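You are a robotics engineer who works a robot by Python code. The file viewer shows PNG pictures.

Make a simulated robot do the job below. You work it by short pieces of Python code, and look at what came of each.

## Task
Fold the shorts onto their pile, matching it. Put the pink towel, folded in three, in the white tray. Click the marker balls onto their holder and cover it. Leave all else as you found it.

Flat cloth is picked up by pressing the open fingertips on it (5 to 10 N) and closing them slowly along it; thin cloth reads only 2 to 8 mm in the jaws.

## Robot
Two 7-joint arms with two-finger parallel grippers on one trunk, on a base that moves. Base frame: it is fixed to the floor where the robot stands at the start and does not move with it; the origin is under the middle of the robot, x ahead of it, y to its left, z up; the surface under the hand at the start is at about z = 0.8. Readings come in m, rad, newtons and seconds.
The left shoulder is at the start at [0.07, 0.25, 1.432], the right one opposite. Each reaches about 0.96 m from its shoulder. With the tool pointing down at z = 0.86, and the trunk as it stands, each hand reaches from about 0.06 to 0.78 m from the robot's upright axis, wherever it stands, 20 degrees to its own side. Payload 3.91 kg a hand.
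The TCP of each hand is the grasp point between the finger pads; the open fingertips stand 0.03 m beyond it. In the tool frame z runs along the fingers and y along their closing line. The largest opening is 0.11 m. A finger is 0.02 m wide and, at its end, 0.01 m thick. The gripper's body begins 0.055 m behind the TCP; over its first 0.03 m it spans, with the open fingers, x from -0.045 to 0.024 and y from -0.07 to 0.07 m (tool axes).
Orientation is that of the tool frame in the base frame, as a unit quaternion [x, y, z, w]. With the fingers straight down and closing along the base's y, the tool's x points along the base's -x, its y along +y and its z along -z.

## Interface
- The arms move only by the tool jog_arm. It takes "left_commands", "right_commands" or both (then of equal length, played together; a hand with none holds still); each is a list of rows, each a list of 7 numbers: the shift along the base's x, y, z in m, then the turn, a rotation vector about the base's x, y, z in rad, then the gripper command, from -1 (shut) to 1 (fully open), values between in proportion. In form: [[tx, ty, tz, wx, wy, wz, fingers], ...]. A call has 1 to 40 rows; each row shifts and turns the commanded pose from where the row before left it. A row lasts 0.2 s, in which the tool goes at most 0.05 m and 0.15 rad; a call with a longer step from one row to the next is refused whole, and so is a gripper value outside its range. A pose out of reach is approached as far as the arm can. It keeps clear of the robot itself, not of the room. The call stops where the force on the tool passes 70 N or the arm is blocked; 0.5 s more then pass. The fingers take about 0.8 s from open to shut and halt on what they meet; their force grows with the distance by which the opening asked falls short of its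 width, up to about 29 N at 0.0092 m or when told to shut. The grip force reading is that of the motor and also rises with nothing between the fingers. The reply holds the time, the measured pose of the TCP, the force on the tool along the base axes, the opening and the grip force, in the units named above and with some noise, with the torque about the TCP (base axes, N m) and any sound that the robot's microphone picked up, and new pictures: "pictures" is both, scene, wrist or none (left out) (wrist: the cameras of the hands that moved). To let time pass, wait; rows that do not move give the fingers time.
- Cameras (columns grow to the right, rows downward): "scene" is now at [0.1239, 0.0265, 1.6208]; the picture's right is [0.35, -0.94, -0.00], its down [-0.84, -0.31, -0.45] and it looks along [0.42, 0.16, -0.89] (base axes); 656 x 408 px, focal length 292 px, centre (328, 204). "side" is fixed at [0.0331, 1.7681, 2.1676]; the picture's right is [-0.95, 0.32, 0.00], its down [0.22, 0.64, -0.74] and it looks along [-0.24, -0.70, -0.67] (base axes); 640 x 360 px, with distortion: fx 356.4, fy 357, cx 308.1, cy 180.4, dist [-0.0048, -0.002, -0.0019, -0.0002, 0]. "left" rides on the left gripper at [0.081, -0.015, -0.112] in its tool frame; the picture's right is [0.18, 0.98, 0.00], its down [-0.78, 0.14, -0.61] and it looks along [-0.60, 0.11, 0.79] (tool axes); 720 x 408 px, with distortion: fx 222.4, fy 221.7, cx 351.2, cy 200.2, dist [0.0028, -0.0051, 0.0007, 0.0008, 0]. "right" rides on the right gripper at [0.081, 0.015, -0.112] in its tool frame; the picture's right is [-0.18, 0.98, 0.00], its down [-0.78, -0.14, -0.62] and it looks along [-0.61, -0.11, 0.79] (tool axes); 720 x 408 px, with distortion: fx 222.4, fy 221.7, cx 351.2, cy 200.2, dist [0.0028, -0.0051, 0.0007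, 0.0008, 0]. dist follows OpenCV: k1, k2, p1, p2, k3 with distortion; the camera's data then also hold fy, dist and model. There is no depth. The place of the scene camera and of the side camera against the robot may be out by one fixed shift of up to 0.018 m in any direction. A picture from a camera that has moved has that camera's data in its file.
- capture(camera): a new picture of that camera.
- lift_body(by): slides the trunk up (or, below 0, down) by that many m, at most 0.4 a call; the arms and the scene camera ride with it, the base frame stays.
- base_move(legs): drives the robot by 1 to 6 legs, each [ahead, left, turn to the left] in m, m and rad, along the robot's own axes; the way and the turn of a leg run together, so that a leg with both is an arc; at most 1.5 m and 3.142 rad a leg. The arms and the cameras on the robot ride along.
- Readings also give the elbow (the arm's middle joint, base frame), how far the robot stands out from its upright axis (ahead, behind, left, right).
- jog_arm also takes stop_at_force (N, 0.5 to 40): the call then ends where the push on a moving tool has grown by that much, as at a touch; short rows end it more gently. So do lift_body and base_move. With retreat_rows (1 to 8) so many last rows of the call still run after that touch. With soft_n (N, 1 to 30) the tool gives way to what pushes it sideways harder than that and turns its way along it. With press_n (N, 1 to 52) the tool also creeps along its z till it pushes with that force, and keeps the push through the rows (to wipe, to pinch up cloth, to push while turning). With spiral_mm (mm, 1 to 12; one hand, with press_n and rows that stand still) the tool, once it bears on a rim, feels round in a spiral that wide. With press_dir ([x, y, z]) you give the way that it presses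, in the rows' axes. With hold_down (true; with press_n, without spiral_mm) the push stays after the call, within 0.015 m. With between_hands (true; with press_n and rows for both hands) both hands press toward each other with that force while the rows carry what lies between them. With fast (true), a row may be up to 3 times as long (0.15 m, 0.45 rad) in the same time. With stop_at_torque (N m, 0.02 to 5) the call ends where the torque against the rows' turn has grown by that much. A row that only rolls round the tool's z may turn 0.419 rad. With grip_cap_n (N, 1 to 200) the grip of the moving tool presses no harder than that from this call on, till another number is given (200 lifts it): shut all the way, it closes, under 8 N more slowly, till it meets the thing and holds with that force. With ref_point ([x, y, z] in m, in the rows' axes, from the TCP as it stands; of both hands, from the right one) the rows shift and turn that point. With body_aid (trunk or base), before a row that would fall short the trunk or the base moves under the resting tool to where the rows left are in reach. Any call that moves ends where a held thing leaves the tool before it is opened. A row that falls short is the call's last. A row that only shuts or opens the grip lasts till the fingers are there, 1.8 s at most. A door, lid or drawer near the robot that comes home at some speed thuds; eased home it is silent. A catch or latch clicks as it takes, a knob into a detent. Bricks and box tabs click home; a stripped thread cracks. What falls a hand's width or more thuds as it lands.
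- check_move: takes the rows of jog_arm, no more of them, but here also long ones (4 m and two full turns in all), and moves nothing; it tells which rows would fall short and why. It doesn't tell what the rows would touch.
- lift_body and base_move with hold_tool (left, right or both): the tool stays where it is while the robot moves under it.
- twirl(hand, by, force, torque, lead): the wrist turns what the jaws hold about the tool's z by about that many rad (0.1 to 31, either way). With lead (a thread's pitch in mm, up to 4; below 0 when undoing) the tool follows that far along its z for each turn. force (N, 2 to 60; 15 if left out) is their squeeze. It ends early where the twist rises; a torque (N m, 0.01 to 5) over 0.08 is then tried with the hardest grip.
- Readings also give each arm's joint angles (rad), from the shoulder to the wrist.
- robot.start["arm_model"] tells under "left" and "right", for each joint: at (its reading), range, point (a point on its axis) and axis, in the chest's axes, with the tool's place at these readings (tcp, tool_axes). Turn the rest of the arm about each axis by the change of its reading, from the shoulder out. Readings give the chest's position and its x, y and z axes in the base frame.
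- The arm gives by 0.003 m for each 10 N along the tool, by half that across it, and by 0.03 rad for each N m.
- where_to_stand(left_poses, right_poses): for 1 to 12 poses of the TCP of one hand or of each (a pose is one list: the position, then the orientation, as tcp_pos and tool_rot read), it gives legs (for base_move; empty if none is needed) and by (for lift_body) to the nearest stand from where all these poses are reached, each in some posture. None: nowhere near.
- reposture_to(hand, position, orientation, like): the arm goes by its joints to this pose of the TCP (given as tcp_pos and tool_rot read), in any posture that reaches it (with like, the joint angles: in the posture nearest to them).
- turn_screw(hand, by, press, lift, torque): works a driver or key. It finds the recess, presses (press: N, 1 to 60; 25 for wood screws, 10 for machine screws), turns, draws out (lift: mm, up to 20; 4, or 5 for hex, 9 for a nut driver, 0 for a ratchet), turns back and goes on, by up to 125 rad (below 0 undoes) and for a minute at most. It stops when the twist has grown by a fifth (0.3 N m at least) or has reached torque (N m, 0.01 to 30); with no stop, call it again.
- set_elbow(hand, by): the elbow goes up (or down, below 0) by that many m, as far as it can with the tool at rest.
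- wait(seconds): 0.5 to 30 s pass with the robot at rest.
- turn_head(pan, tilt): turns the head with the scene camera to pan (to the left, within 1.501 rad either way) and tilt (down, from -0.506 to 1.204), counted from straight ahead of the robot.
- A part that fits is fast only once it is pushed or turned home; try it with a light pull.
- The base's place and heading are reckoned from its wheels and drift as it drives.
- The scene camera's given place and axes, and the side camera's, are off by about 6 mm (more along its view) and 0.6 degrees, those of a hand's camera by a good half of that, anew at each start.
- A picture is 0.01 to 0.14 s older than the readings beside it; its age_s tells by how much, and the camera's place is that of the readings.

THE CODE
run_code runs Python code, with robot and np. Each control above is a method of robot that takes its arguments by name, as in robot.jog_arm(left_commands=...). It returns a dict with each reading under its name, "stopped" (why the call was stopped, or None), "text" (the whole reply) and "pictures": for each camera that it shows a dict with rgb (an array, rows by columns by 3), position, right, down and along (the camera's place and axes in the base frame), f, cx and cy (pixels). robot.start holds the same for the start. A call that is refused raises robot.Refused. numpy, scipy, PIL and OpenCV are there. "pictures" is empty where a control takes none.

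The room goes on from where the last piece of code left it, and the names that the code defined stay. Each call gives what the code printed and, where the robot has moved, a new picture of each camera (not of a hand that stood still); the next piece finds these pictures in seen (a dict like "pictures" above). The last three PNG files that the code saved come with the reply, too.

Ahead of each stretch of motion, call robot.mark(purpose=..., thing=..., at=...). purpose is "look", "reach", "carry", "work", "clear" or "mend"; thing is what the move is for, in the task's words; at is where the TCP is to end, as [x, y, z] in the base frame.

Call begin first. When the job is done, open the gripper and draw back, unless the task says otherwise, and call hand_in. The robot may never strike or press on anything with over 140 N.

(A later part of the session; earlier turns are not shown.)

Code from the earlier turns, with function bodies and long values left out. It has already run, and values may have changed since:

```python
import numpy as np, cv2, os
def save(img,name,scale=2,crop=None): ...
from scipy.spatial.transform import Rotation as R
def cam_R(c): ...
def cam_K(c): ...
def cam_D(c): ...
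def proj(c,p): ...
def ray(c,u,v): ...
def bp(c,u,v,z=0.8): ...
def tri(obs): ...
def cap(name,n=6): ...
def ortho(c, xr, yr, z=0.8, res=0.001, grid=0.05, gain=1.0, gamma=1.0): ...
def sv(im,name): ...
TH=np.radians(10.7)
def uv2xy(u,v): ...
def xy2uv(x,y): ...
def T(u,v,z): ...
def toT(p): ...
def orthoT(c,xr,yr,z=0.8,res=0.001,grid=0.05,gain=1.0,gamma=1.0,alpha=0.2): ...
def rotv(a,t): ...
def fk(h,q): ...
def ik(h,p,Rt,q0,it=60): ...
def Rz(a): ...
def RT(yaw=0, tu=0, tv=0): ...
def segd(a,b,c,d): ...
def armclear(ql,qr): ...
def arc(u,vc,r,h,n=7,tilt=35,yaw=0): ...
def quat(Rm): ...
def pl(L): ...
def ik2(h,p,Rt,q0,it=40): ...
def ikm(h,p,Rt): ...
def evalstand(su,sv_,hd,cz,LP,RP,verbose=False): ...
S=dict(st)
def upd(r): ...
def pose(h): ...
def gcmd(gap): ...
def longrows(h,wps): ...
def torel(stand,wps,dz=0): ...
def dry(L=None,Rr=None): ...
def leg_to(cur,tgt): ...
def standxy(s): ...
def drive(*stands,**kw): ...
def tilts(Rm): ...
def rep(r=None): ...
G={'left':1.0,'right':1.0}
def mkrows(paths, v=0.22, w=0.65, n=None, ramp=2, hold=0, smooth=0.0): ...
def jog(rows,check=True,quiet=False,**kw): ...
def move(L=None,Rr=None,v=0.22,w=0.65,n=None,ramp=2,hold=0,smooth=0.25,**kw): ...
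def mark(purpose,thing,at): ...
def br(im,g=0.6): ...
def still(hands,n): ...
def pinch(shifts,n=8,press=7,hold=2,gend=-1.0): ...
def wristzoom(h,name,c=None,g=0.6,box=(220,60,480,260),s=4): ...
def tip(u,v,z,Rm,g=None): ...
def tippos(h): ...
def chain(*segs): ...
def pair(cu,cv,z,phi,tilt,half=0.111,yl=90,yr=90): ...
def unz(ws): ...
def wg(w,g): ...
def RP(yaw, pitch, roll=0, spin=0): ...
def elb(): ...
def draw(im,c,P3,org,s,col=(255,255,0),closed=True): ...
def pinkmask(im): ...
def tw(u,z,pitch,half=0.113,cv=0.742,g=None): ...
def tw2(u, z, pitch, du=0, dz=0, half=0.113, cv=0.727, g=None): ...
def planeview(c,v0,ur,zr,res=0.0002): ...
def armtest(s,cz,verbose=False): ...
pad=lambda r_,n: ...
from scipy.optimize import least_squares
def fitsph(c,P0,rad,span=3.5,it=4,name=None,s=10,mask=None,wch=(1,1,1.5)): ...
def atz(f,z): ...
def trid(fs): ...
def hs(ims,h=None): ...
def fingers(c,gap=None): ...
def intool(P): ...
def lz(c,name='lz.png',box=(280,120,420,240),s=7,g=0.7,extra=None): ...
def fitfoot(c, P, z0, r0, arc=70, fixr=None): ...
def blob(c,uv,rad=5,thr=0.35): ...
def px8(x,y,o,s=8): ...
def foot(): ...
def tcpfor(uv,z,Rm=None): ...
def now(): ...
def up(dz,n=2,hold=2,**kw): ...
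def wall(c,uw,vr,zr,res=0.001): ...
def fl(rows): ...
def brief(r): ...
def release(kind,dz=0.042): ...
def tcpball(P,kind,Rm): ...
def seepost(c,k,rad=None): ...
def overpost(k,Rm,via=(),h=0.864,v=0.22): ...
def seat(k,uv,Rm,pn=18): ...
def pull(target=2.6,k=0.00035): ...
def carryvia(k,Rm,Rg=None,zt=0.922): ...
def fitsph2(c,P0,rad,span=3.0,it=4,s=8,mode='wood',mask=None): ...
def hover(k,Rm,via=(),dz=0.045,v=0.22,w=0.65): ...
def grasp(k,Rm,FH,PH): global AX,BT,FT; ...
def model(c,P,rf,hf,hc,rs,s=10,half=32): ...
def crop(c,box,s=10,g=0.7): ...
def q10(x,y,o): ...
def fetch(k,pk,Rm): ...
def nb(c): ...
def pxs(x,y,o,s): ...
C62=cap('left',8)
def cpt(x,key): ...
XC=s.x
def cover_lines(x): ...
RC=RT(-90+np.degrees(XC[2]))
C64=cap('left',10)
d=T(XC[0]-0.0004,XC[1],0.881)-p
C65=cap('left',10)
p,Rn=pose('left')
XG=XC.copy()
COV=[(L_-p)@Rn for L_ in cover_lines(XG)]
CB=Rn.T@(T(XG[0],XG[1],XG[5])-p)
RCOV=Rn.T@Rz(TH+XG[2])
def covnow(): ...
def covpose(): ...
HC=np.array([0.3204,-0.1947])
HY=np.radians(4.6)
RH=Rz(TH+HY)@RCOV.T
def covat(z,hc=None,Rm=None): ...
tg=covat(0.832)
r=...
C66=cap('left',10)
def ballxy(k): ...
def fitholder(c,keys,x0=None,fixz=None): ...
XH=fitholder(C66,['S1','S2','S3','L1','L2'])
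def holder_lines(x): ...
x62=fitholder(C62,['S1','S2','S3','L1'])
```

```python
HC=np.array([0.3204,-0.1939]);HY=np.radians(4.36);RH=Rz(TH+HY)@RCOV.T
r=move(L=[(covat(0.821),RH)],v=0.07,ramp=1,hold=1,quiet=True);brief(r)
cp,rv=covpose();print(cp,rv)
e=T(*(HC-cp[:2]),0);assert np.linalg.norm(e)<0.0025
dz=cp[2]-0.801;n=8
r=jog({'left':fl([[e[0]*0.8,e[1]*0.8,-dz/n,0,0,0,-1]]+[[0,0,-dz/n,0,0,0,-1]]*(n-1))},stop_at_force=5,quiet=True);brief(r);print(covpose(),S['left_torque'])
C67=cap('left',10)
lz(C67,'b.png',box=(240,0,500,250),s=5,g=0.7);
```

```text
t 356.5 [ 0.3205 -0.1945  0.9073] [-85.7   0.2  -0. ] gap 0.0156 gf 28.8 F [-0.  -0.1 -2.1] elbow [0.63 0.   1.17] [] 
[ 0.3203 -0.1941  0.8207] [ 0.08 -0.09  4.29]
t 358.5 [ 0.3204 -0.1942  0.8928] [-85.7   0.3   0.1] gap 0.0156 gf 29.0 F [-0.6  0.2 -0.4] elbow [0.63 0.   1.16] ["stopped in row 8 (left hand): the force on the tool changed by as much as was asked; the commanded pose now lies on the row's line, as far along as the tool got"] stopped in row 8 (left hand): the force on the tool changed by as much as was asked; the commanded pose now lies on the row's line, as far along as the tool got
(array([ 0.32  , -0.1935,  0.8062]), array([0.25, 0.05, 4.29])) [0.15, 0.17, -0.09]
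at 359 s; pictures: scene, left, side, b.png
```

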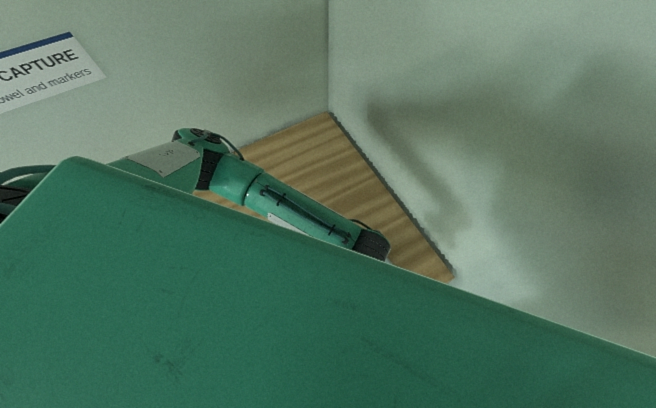

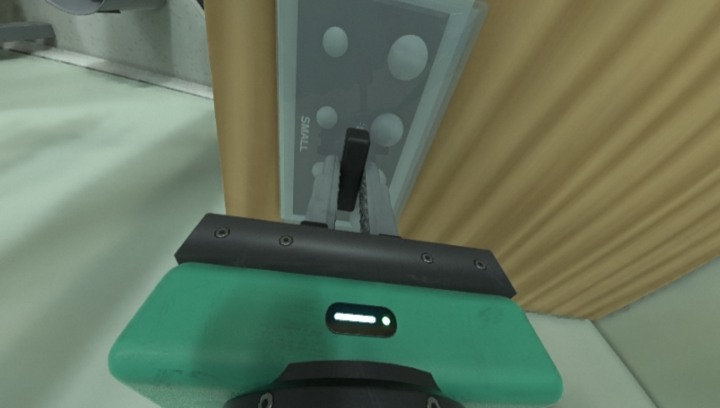

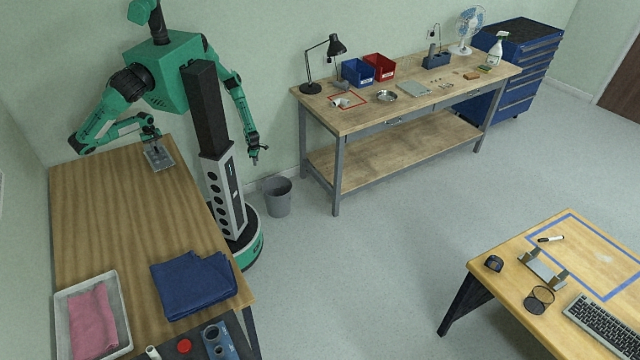

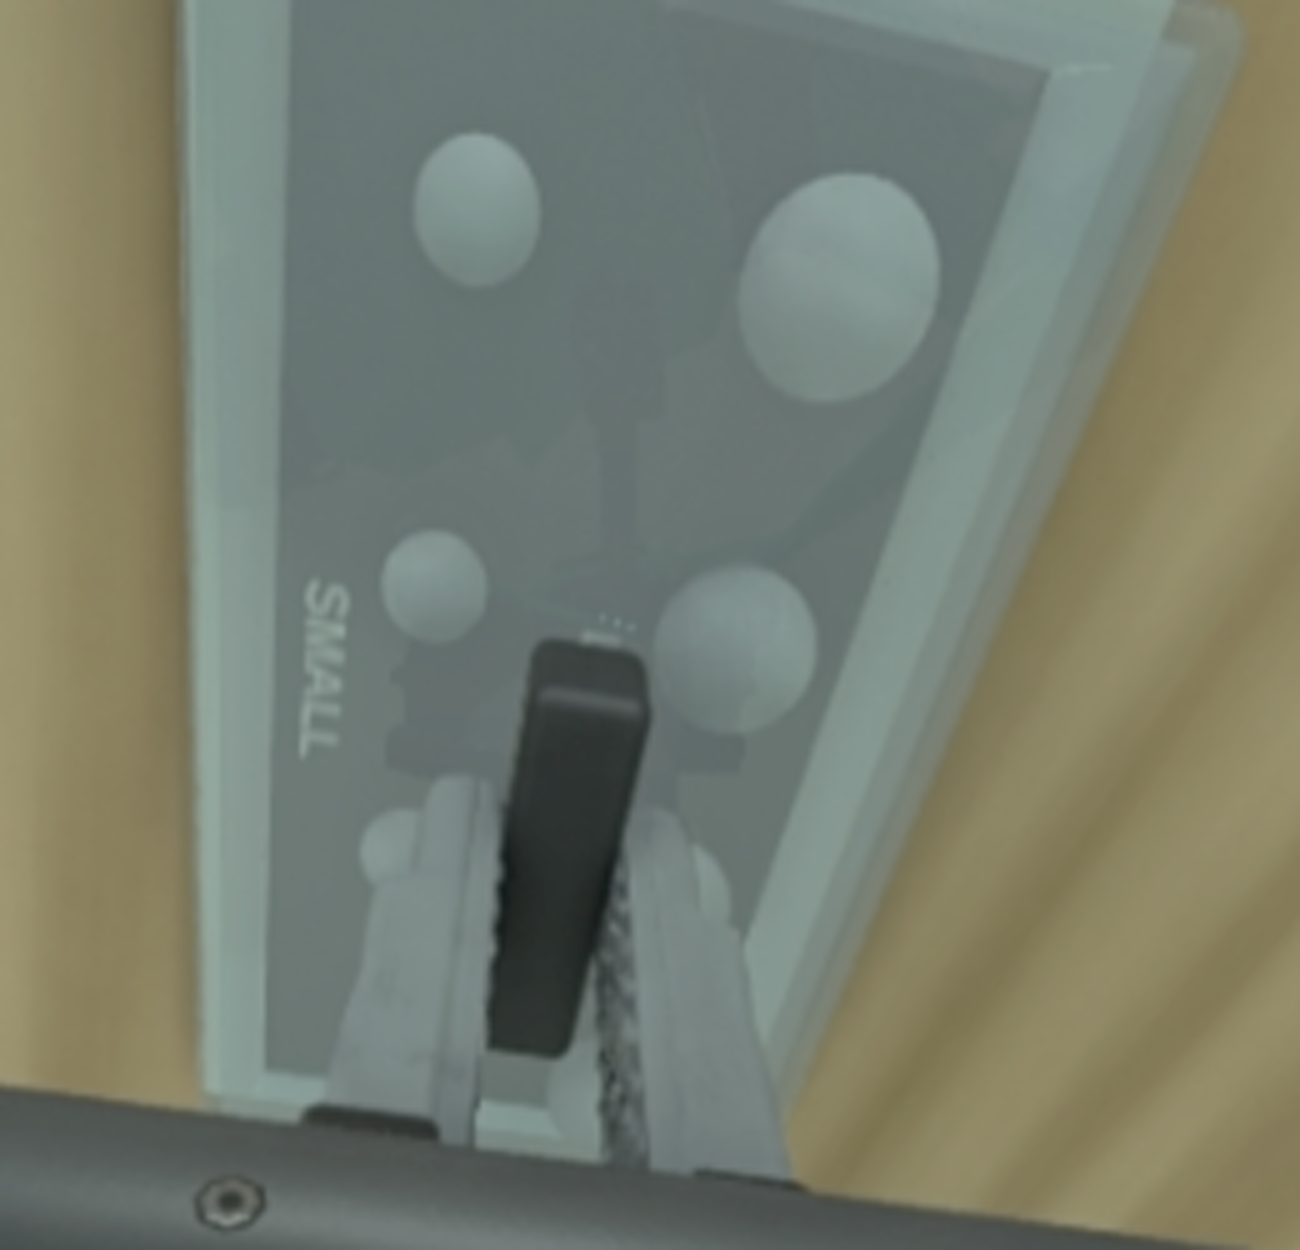

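```python
mark('work','cover',covat(0.8045))
r=jog(still(['left'],7),press_n=20,press_dir=[0,0,-1],quiet=True);brief(r);print(covpose(),S['left_torque'])
C68=cap('left',10)
x68=fitholder(C68,['S1','S2','L1','L2'])
lz(C68,'b.png',box=(240,0,500,250),s=5,g=0.7);
```

```text
t 360.1 [ 0.3203 -0.1942  0.8928] [-85.7   0.3   0.1] gap 0.0156 gf 28.7 F [ 0.3  1.4 17.3] elbow [0.62 0.   1.16] [] 
(array([ 0.3199, -0.1936,  0.8062]), array([0.25, 0.05, 4.29])) [0.18, 0.11, -0.01]
[ 0.3213 -0.1944  0.8133] 4.23 res 0.46 [0.01, 0.02, 0.0, 0.11]
at 360 s; pictures: scene, side, b.png
```

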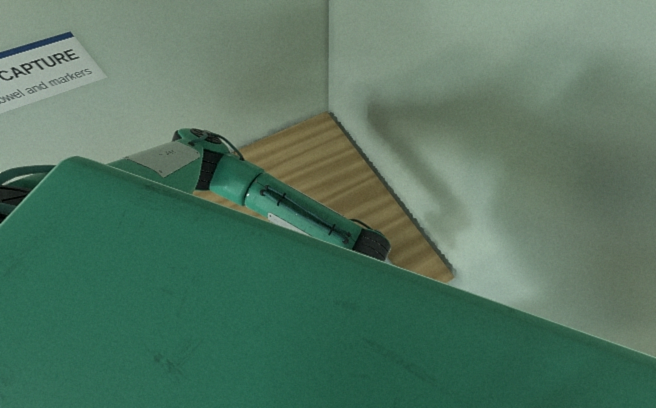

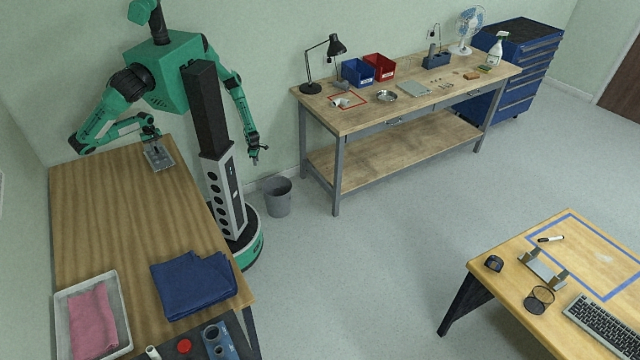

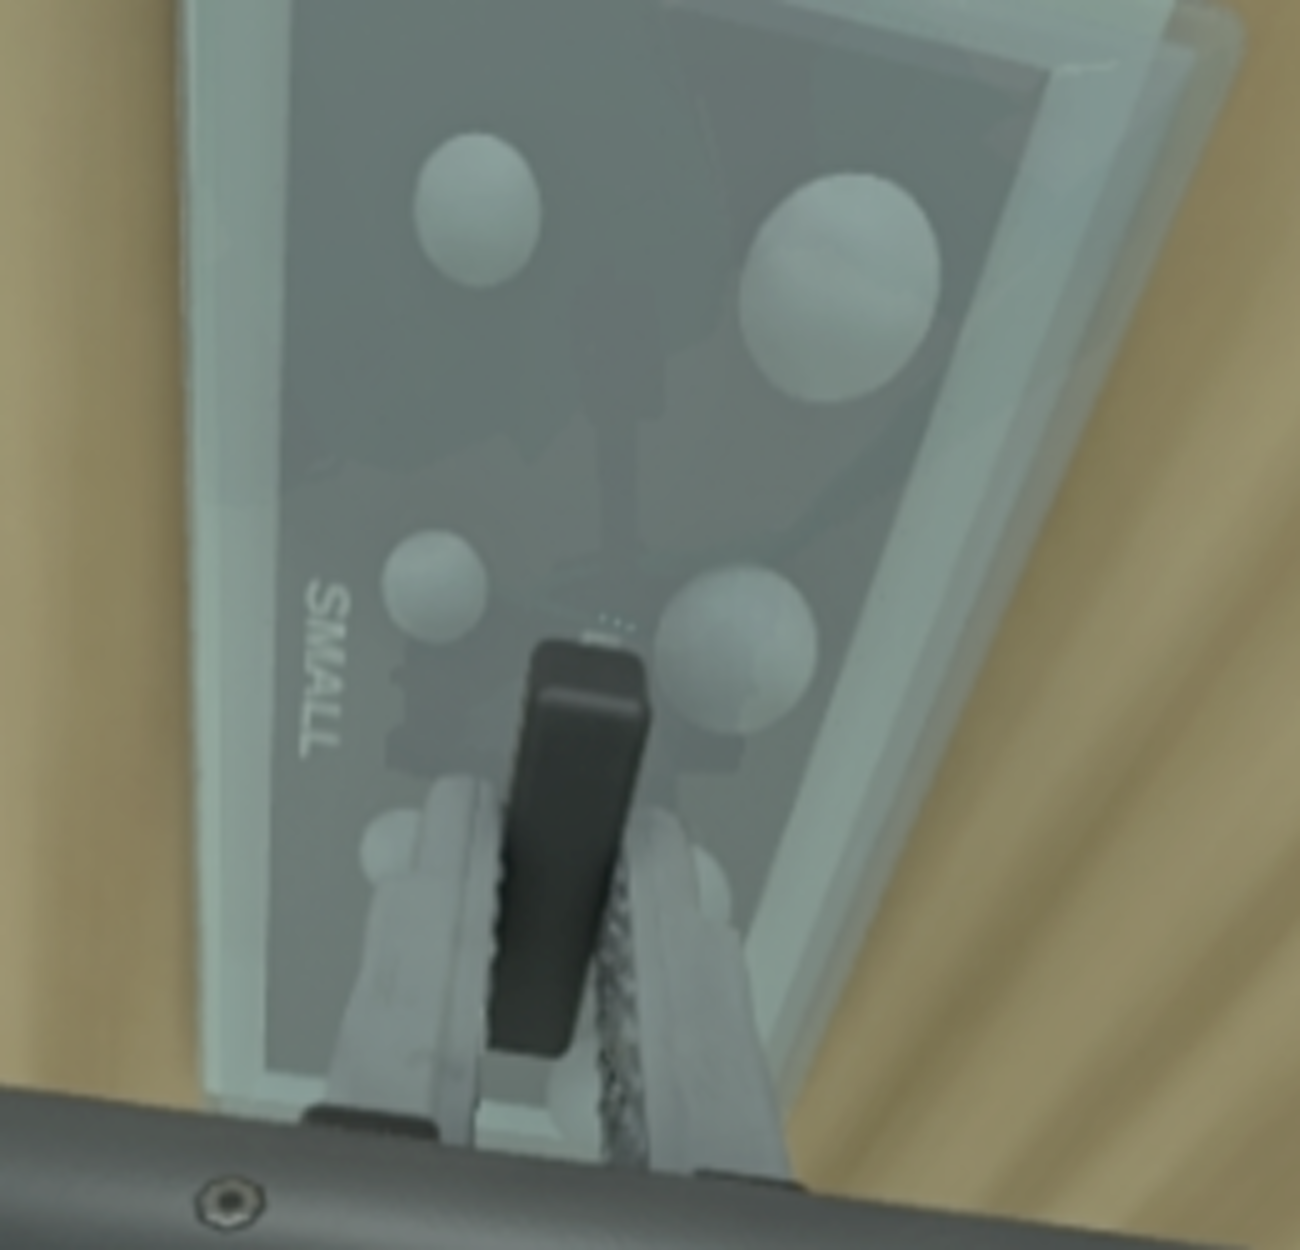

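```python
r=jog(still(['left'],5),press_n=30,press_dir=[0,0,-1],quiet=True);brief(r);print(covpose(),S['left_torque'])
z0=covpose()[0][2]
F=np.array(S['left_contact_force']);d=np.array([F[0]*0.00008,F[1]*0.00008,(F[2]+4.3)*0.00034])
r=jog({'left':fl([[*(d/4),0,0,0,-1]]*4+[[0,0,0,0,0,0,-1]]*2)},quiet=True,check=False);brief(r);print(d,covpose(),S['left_torque'],S['left_mean force'])
```

```text
t 361.3 [ 0.3203 -0.1942  0.8928] [-85.7   0.2   0.2] gap 0.0156 gf 29.0 F [ 1.5  2.8 27.7] elbow [0.62 0.   1.16] [] 
(array([ 0.3199, -0.1938,  0.8062]), array([0.09, 0.07, 4.29])) [0.16, 0.06, 0.02]
t 362.6 [ 0.3204 -0.1931  0.8929] [-85.7   0.3  -0. ] gap 0.0156 gf 28.8 F [-0.9  0.2 -2.3] elbow [0.62 0.   1.16] [] 
[8.000e-05 2.400e-04 1.088e-02] (array([ 0.3203, -0.1925,  0.8063]), array([ 0.24, -0.11,  4.29])) [0.0, 0.08, 0.04] [-0.72, -0.44, -1.76]
at 363 s; pictures: scene, side
```

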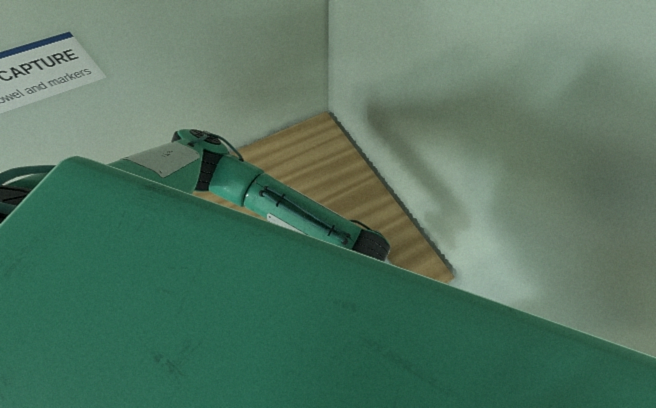

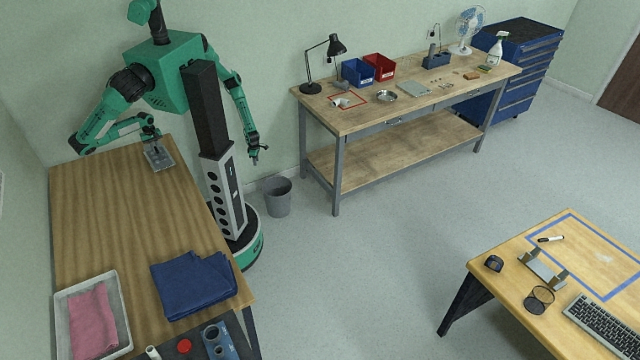

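```python
mark('carry','cover',covat(0.8058))
e=T(0,-0.0009,0)
r=jog({'left':fl([[e[0],e[1],-0.0007,0,0,0,-1],[0,0,-0.0008,0,0,0,-1],[0,0,0,0,0,0,-1]])},quiet=True,check=False);brief(r);print(covpose())
assert S['left_contact_force'][2]>-1.0
p,Rn=pose('left');end=T(0.46,-0.12,1.03);g_=gcmd(0.04);mark('clear','cover',end);G['left']=g_
rows=mkrows({'left':[(p+[0,0,0.05],Rn,g_),(end,Rn,gcmd(0.06))]},v=0.16,smooth=0.25)
r=jog({'left':[[0,0,0,0,0,0,g_]]+rows['left']},quiet=True);brief(r)
C69={k:cap(k,10) for k in('left','scene','side')}
save(br(C69['left']['rgb'],0.75),'a.png',5,(110,60,360,260))
save(br(C69['side']['rgb'],0.8),'b.png',2)
```

```text
t 363.3 [ 0.3205 -0.194   0.8927] [-85.7   0.2   0.2] gap 0.0156 gf 28.9 F [-1.   0.8  0.9] elbow [0.63 0.01 1.16] [] 
(array([ 0.32  , -0.1935,  0.8061]), array([0.09, 0.07, 4.29]))
t 366.2 [ 0.461  -0.1202  1.0281] [-85.3   0.1   0.4] gap 0.0595 gf 0.0 F [-0.3  0.3  0. ] elbow [0.73 0.13 1.28] []
at 366 s; pictures: scene, left, side, a.png, b.png
```

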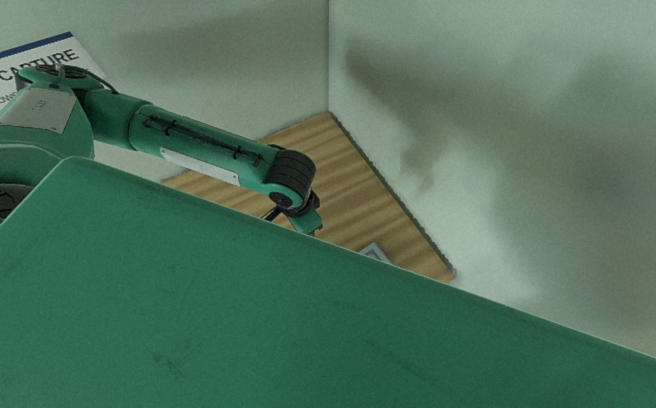

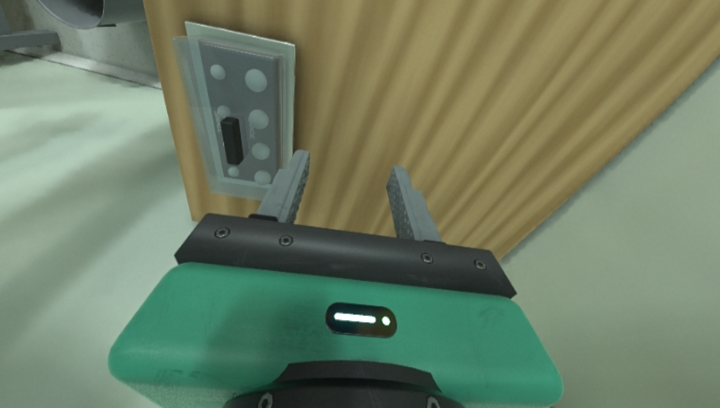

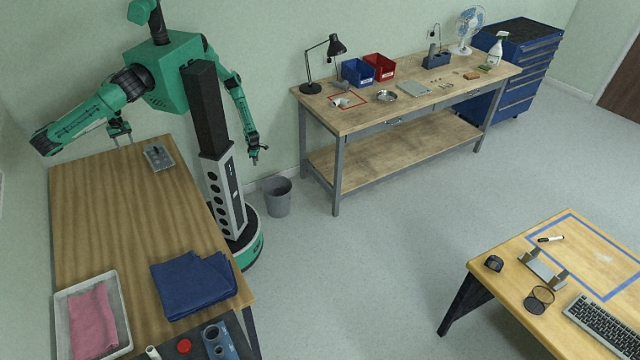

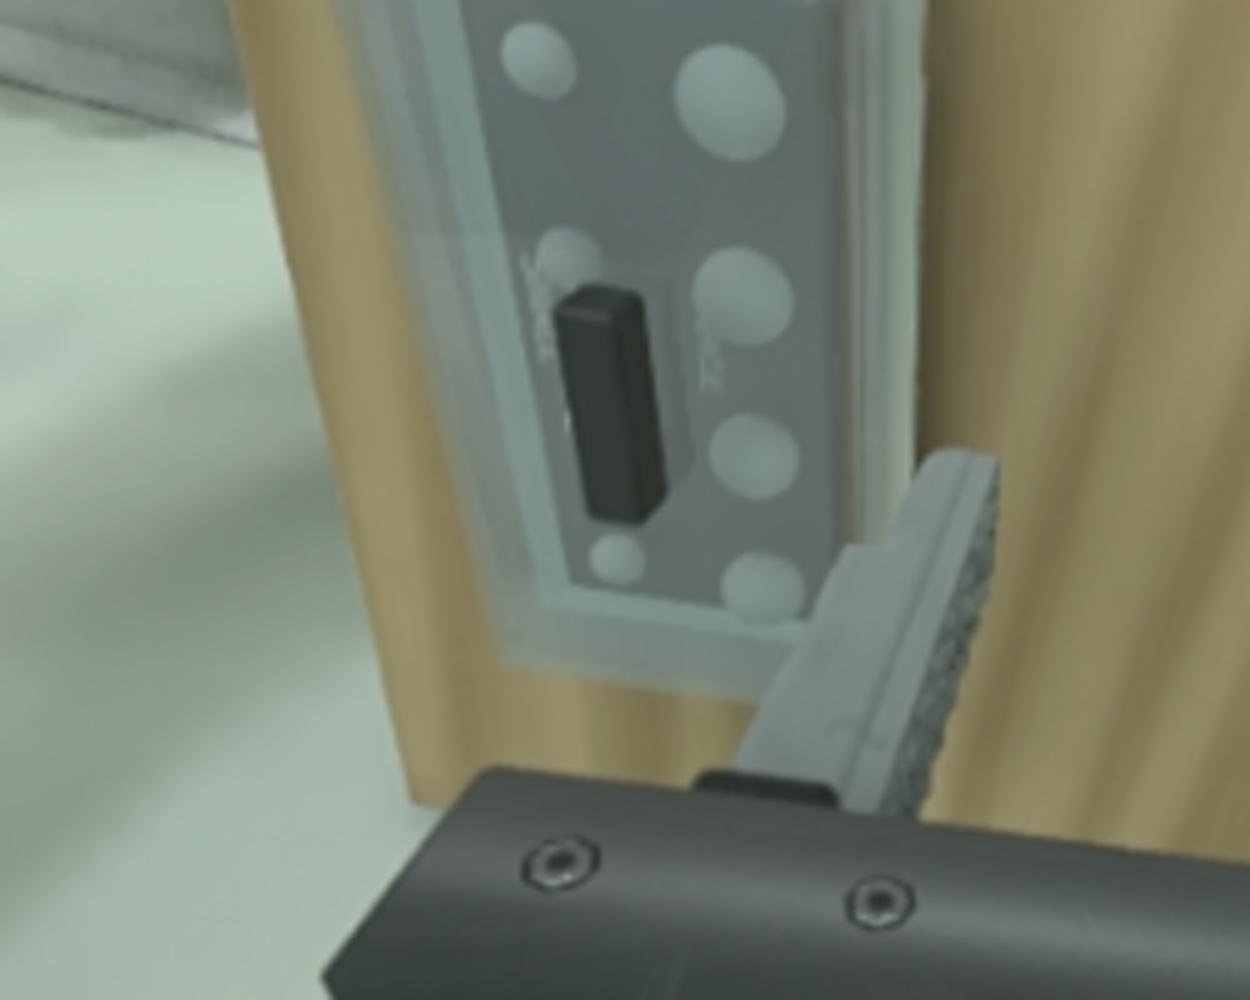

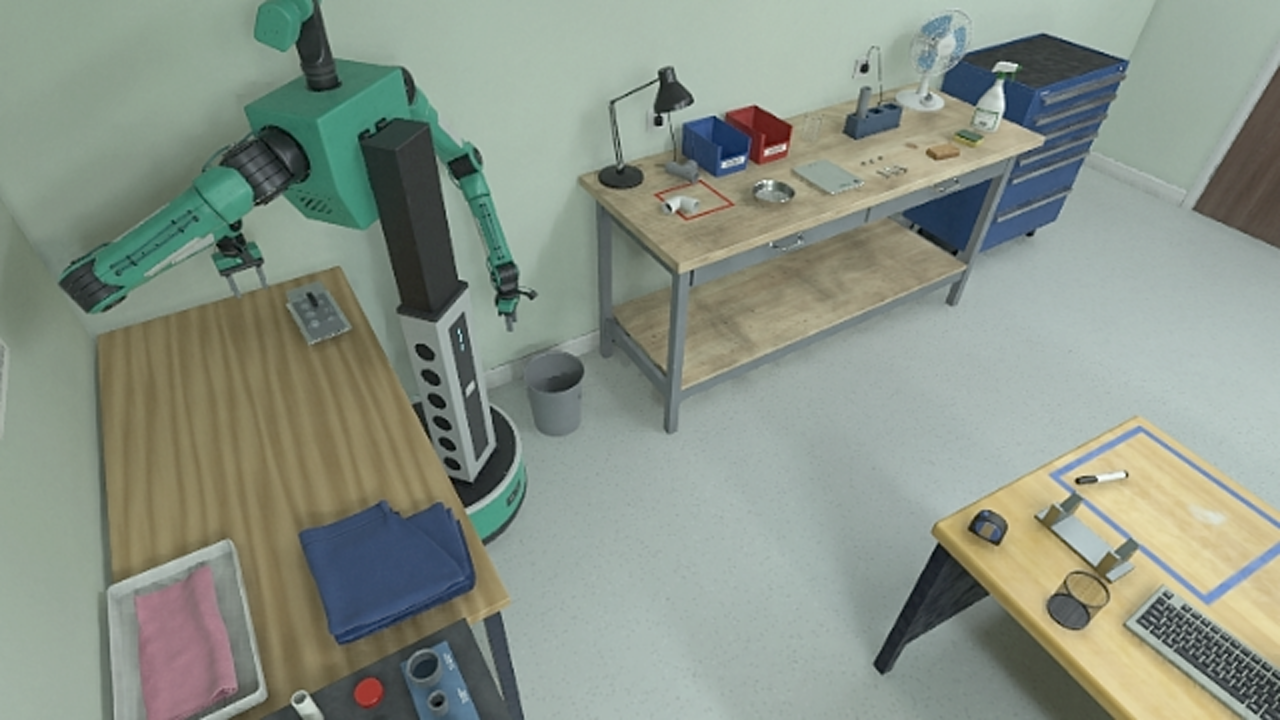

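```python
c=C69['left'];xh=fitholder(c,['S1','S4','L1','L2','L3'])
x=XC.copy();dz=(xh[2]-0.0085)-0.7955
x[0]=xh[0]-0.0011;x[1]=xh[1];x[2]=xh[3];x[5]=0.7955+dz;x[6]+=dz;x[9]+=dz
a=lz(c,None,box=(160,10,320,215),s=5,g=0.7);b=lz(c,None,box=(160,10,320,215),s=5,g=0.7,extra=cover_lines(x))
sv(np.hstack([a,b]),'a.png')
save(br(C69['side']['rgb'],0.75),'b.png',5,(40,235,260,360))
```

```text
[ 0.3202 -0.1948  0.8126] 4.44 res 0.28 [0.0, 0.08, 0.01, 0.1, 0.11]
at 366 s; pictures: a.png, b.png
```

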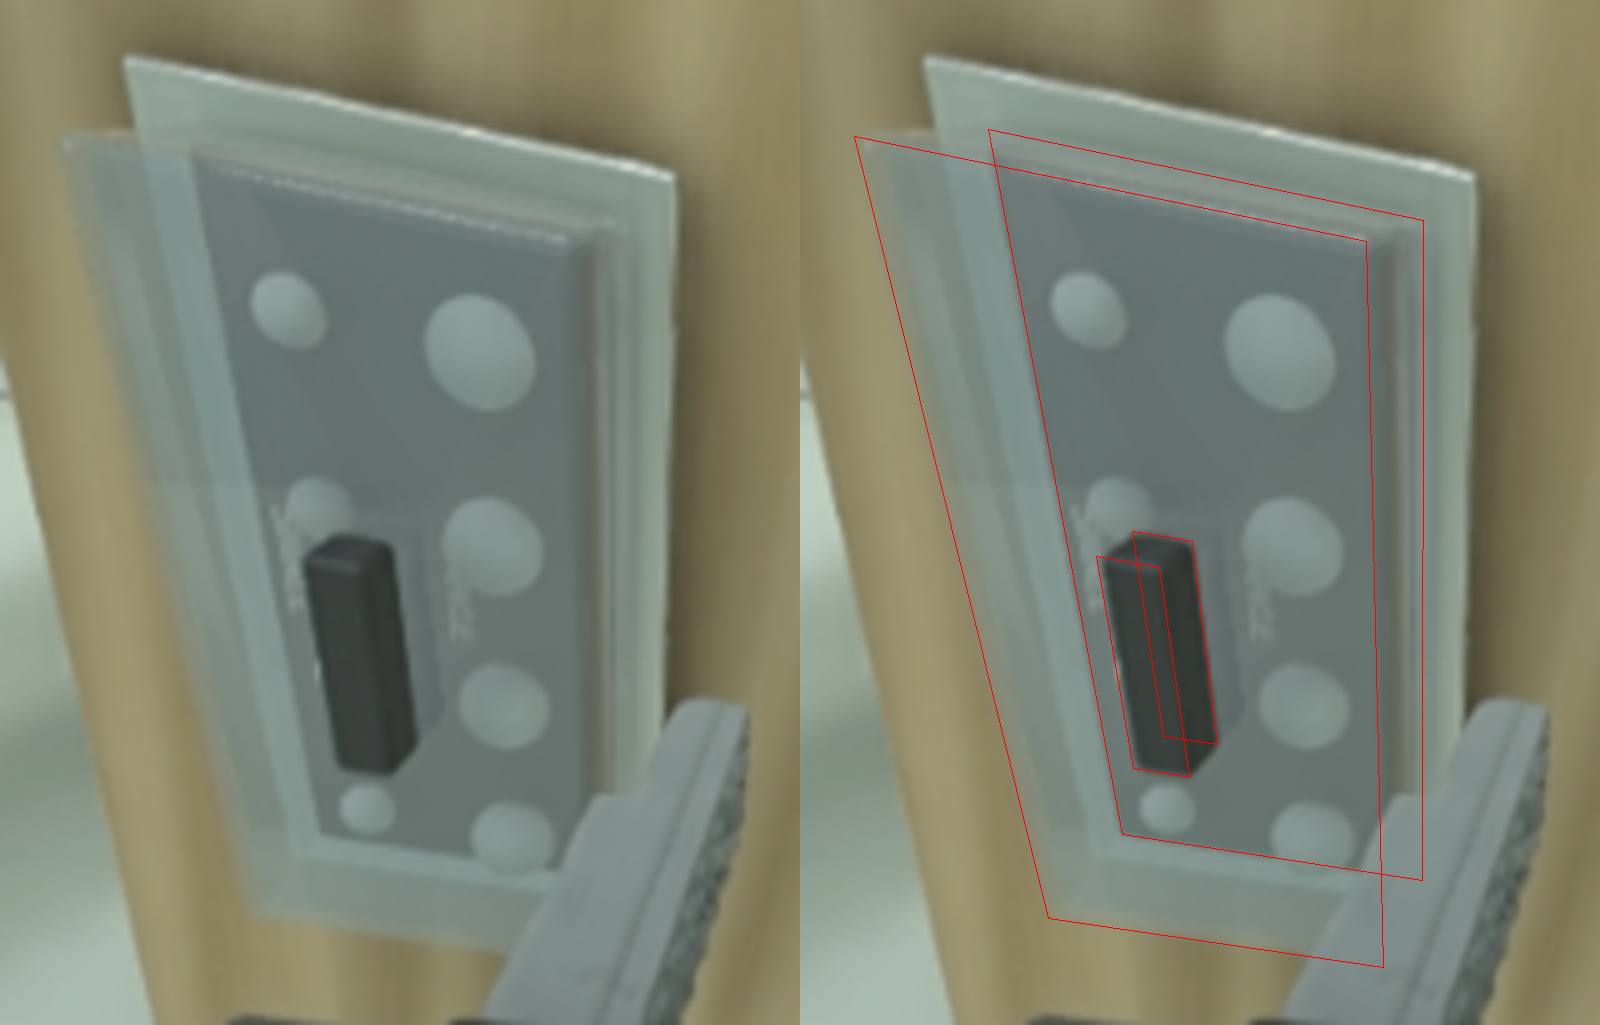

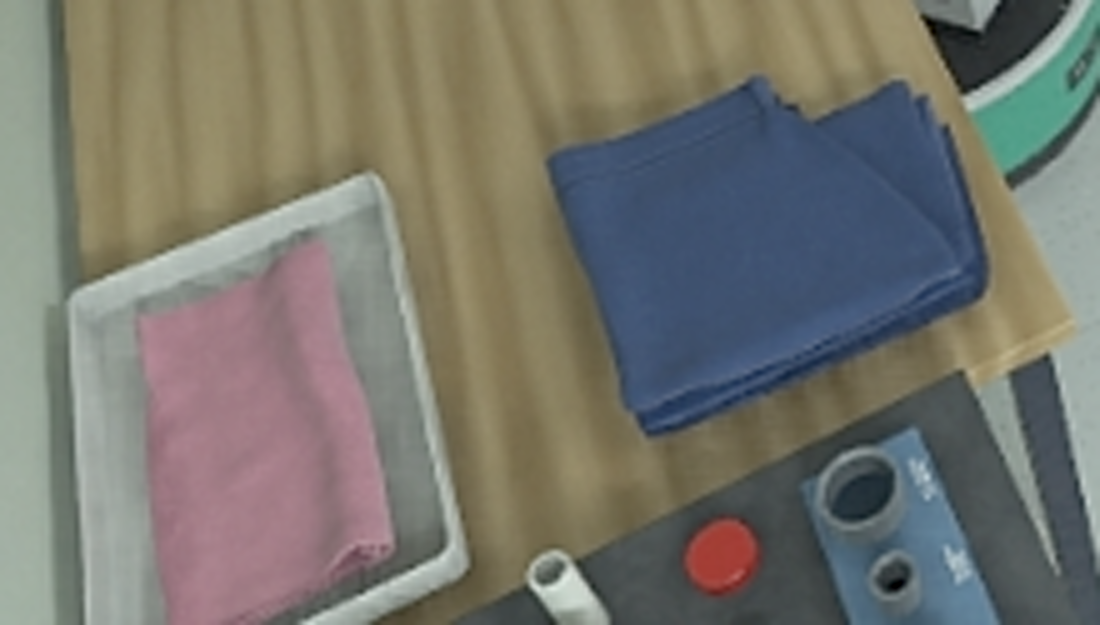

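Request:
hand_in()

```text
Handed in.
```

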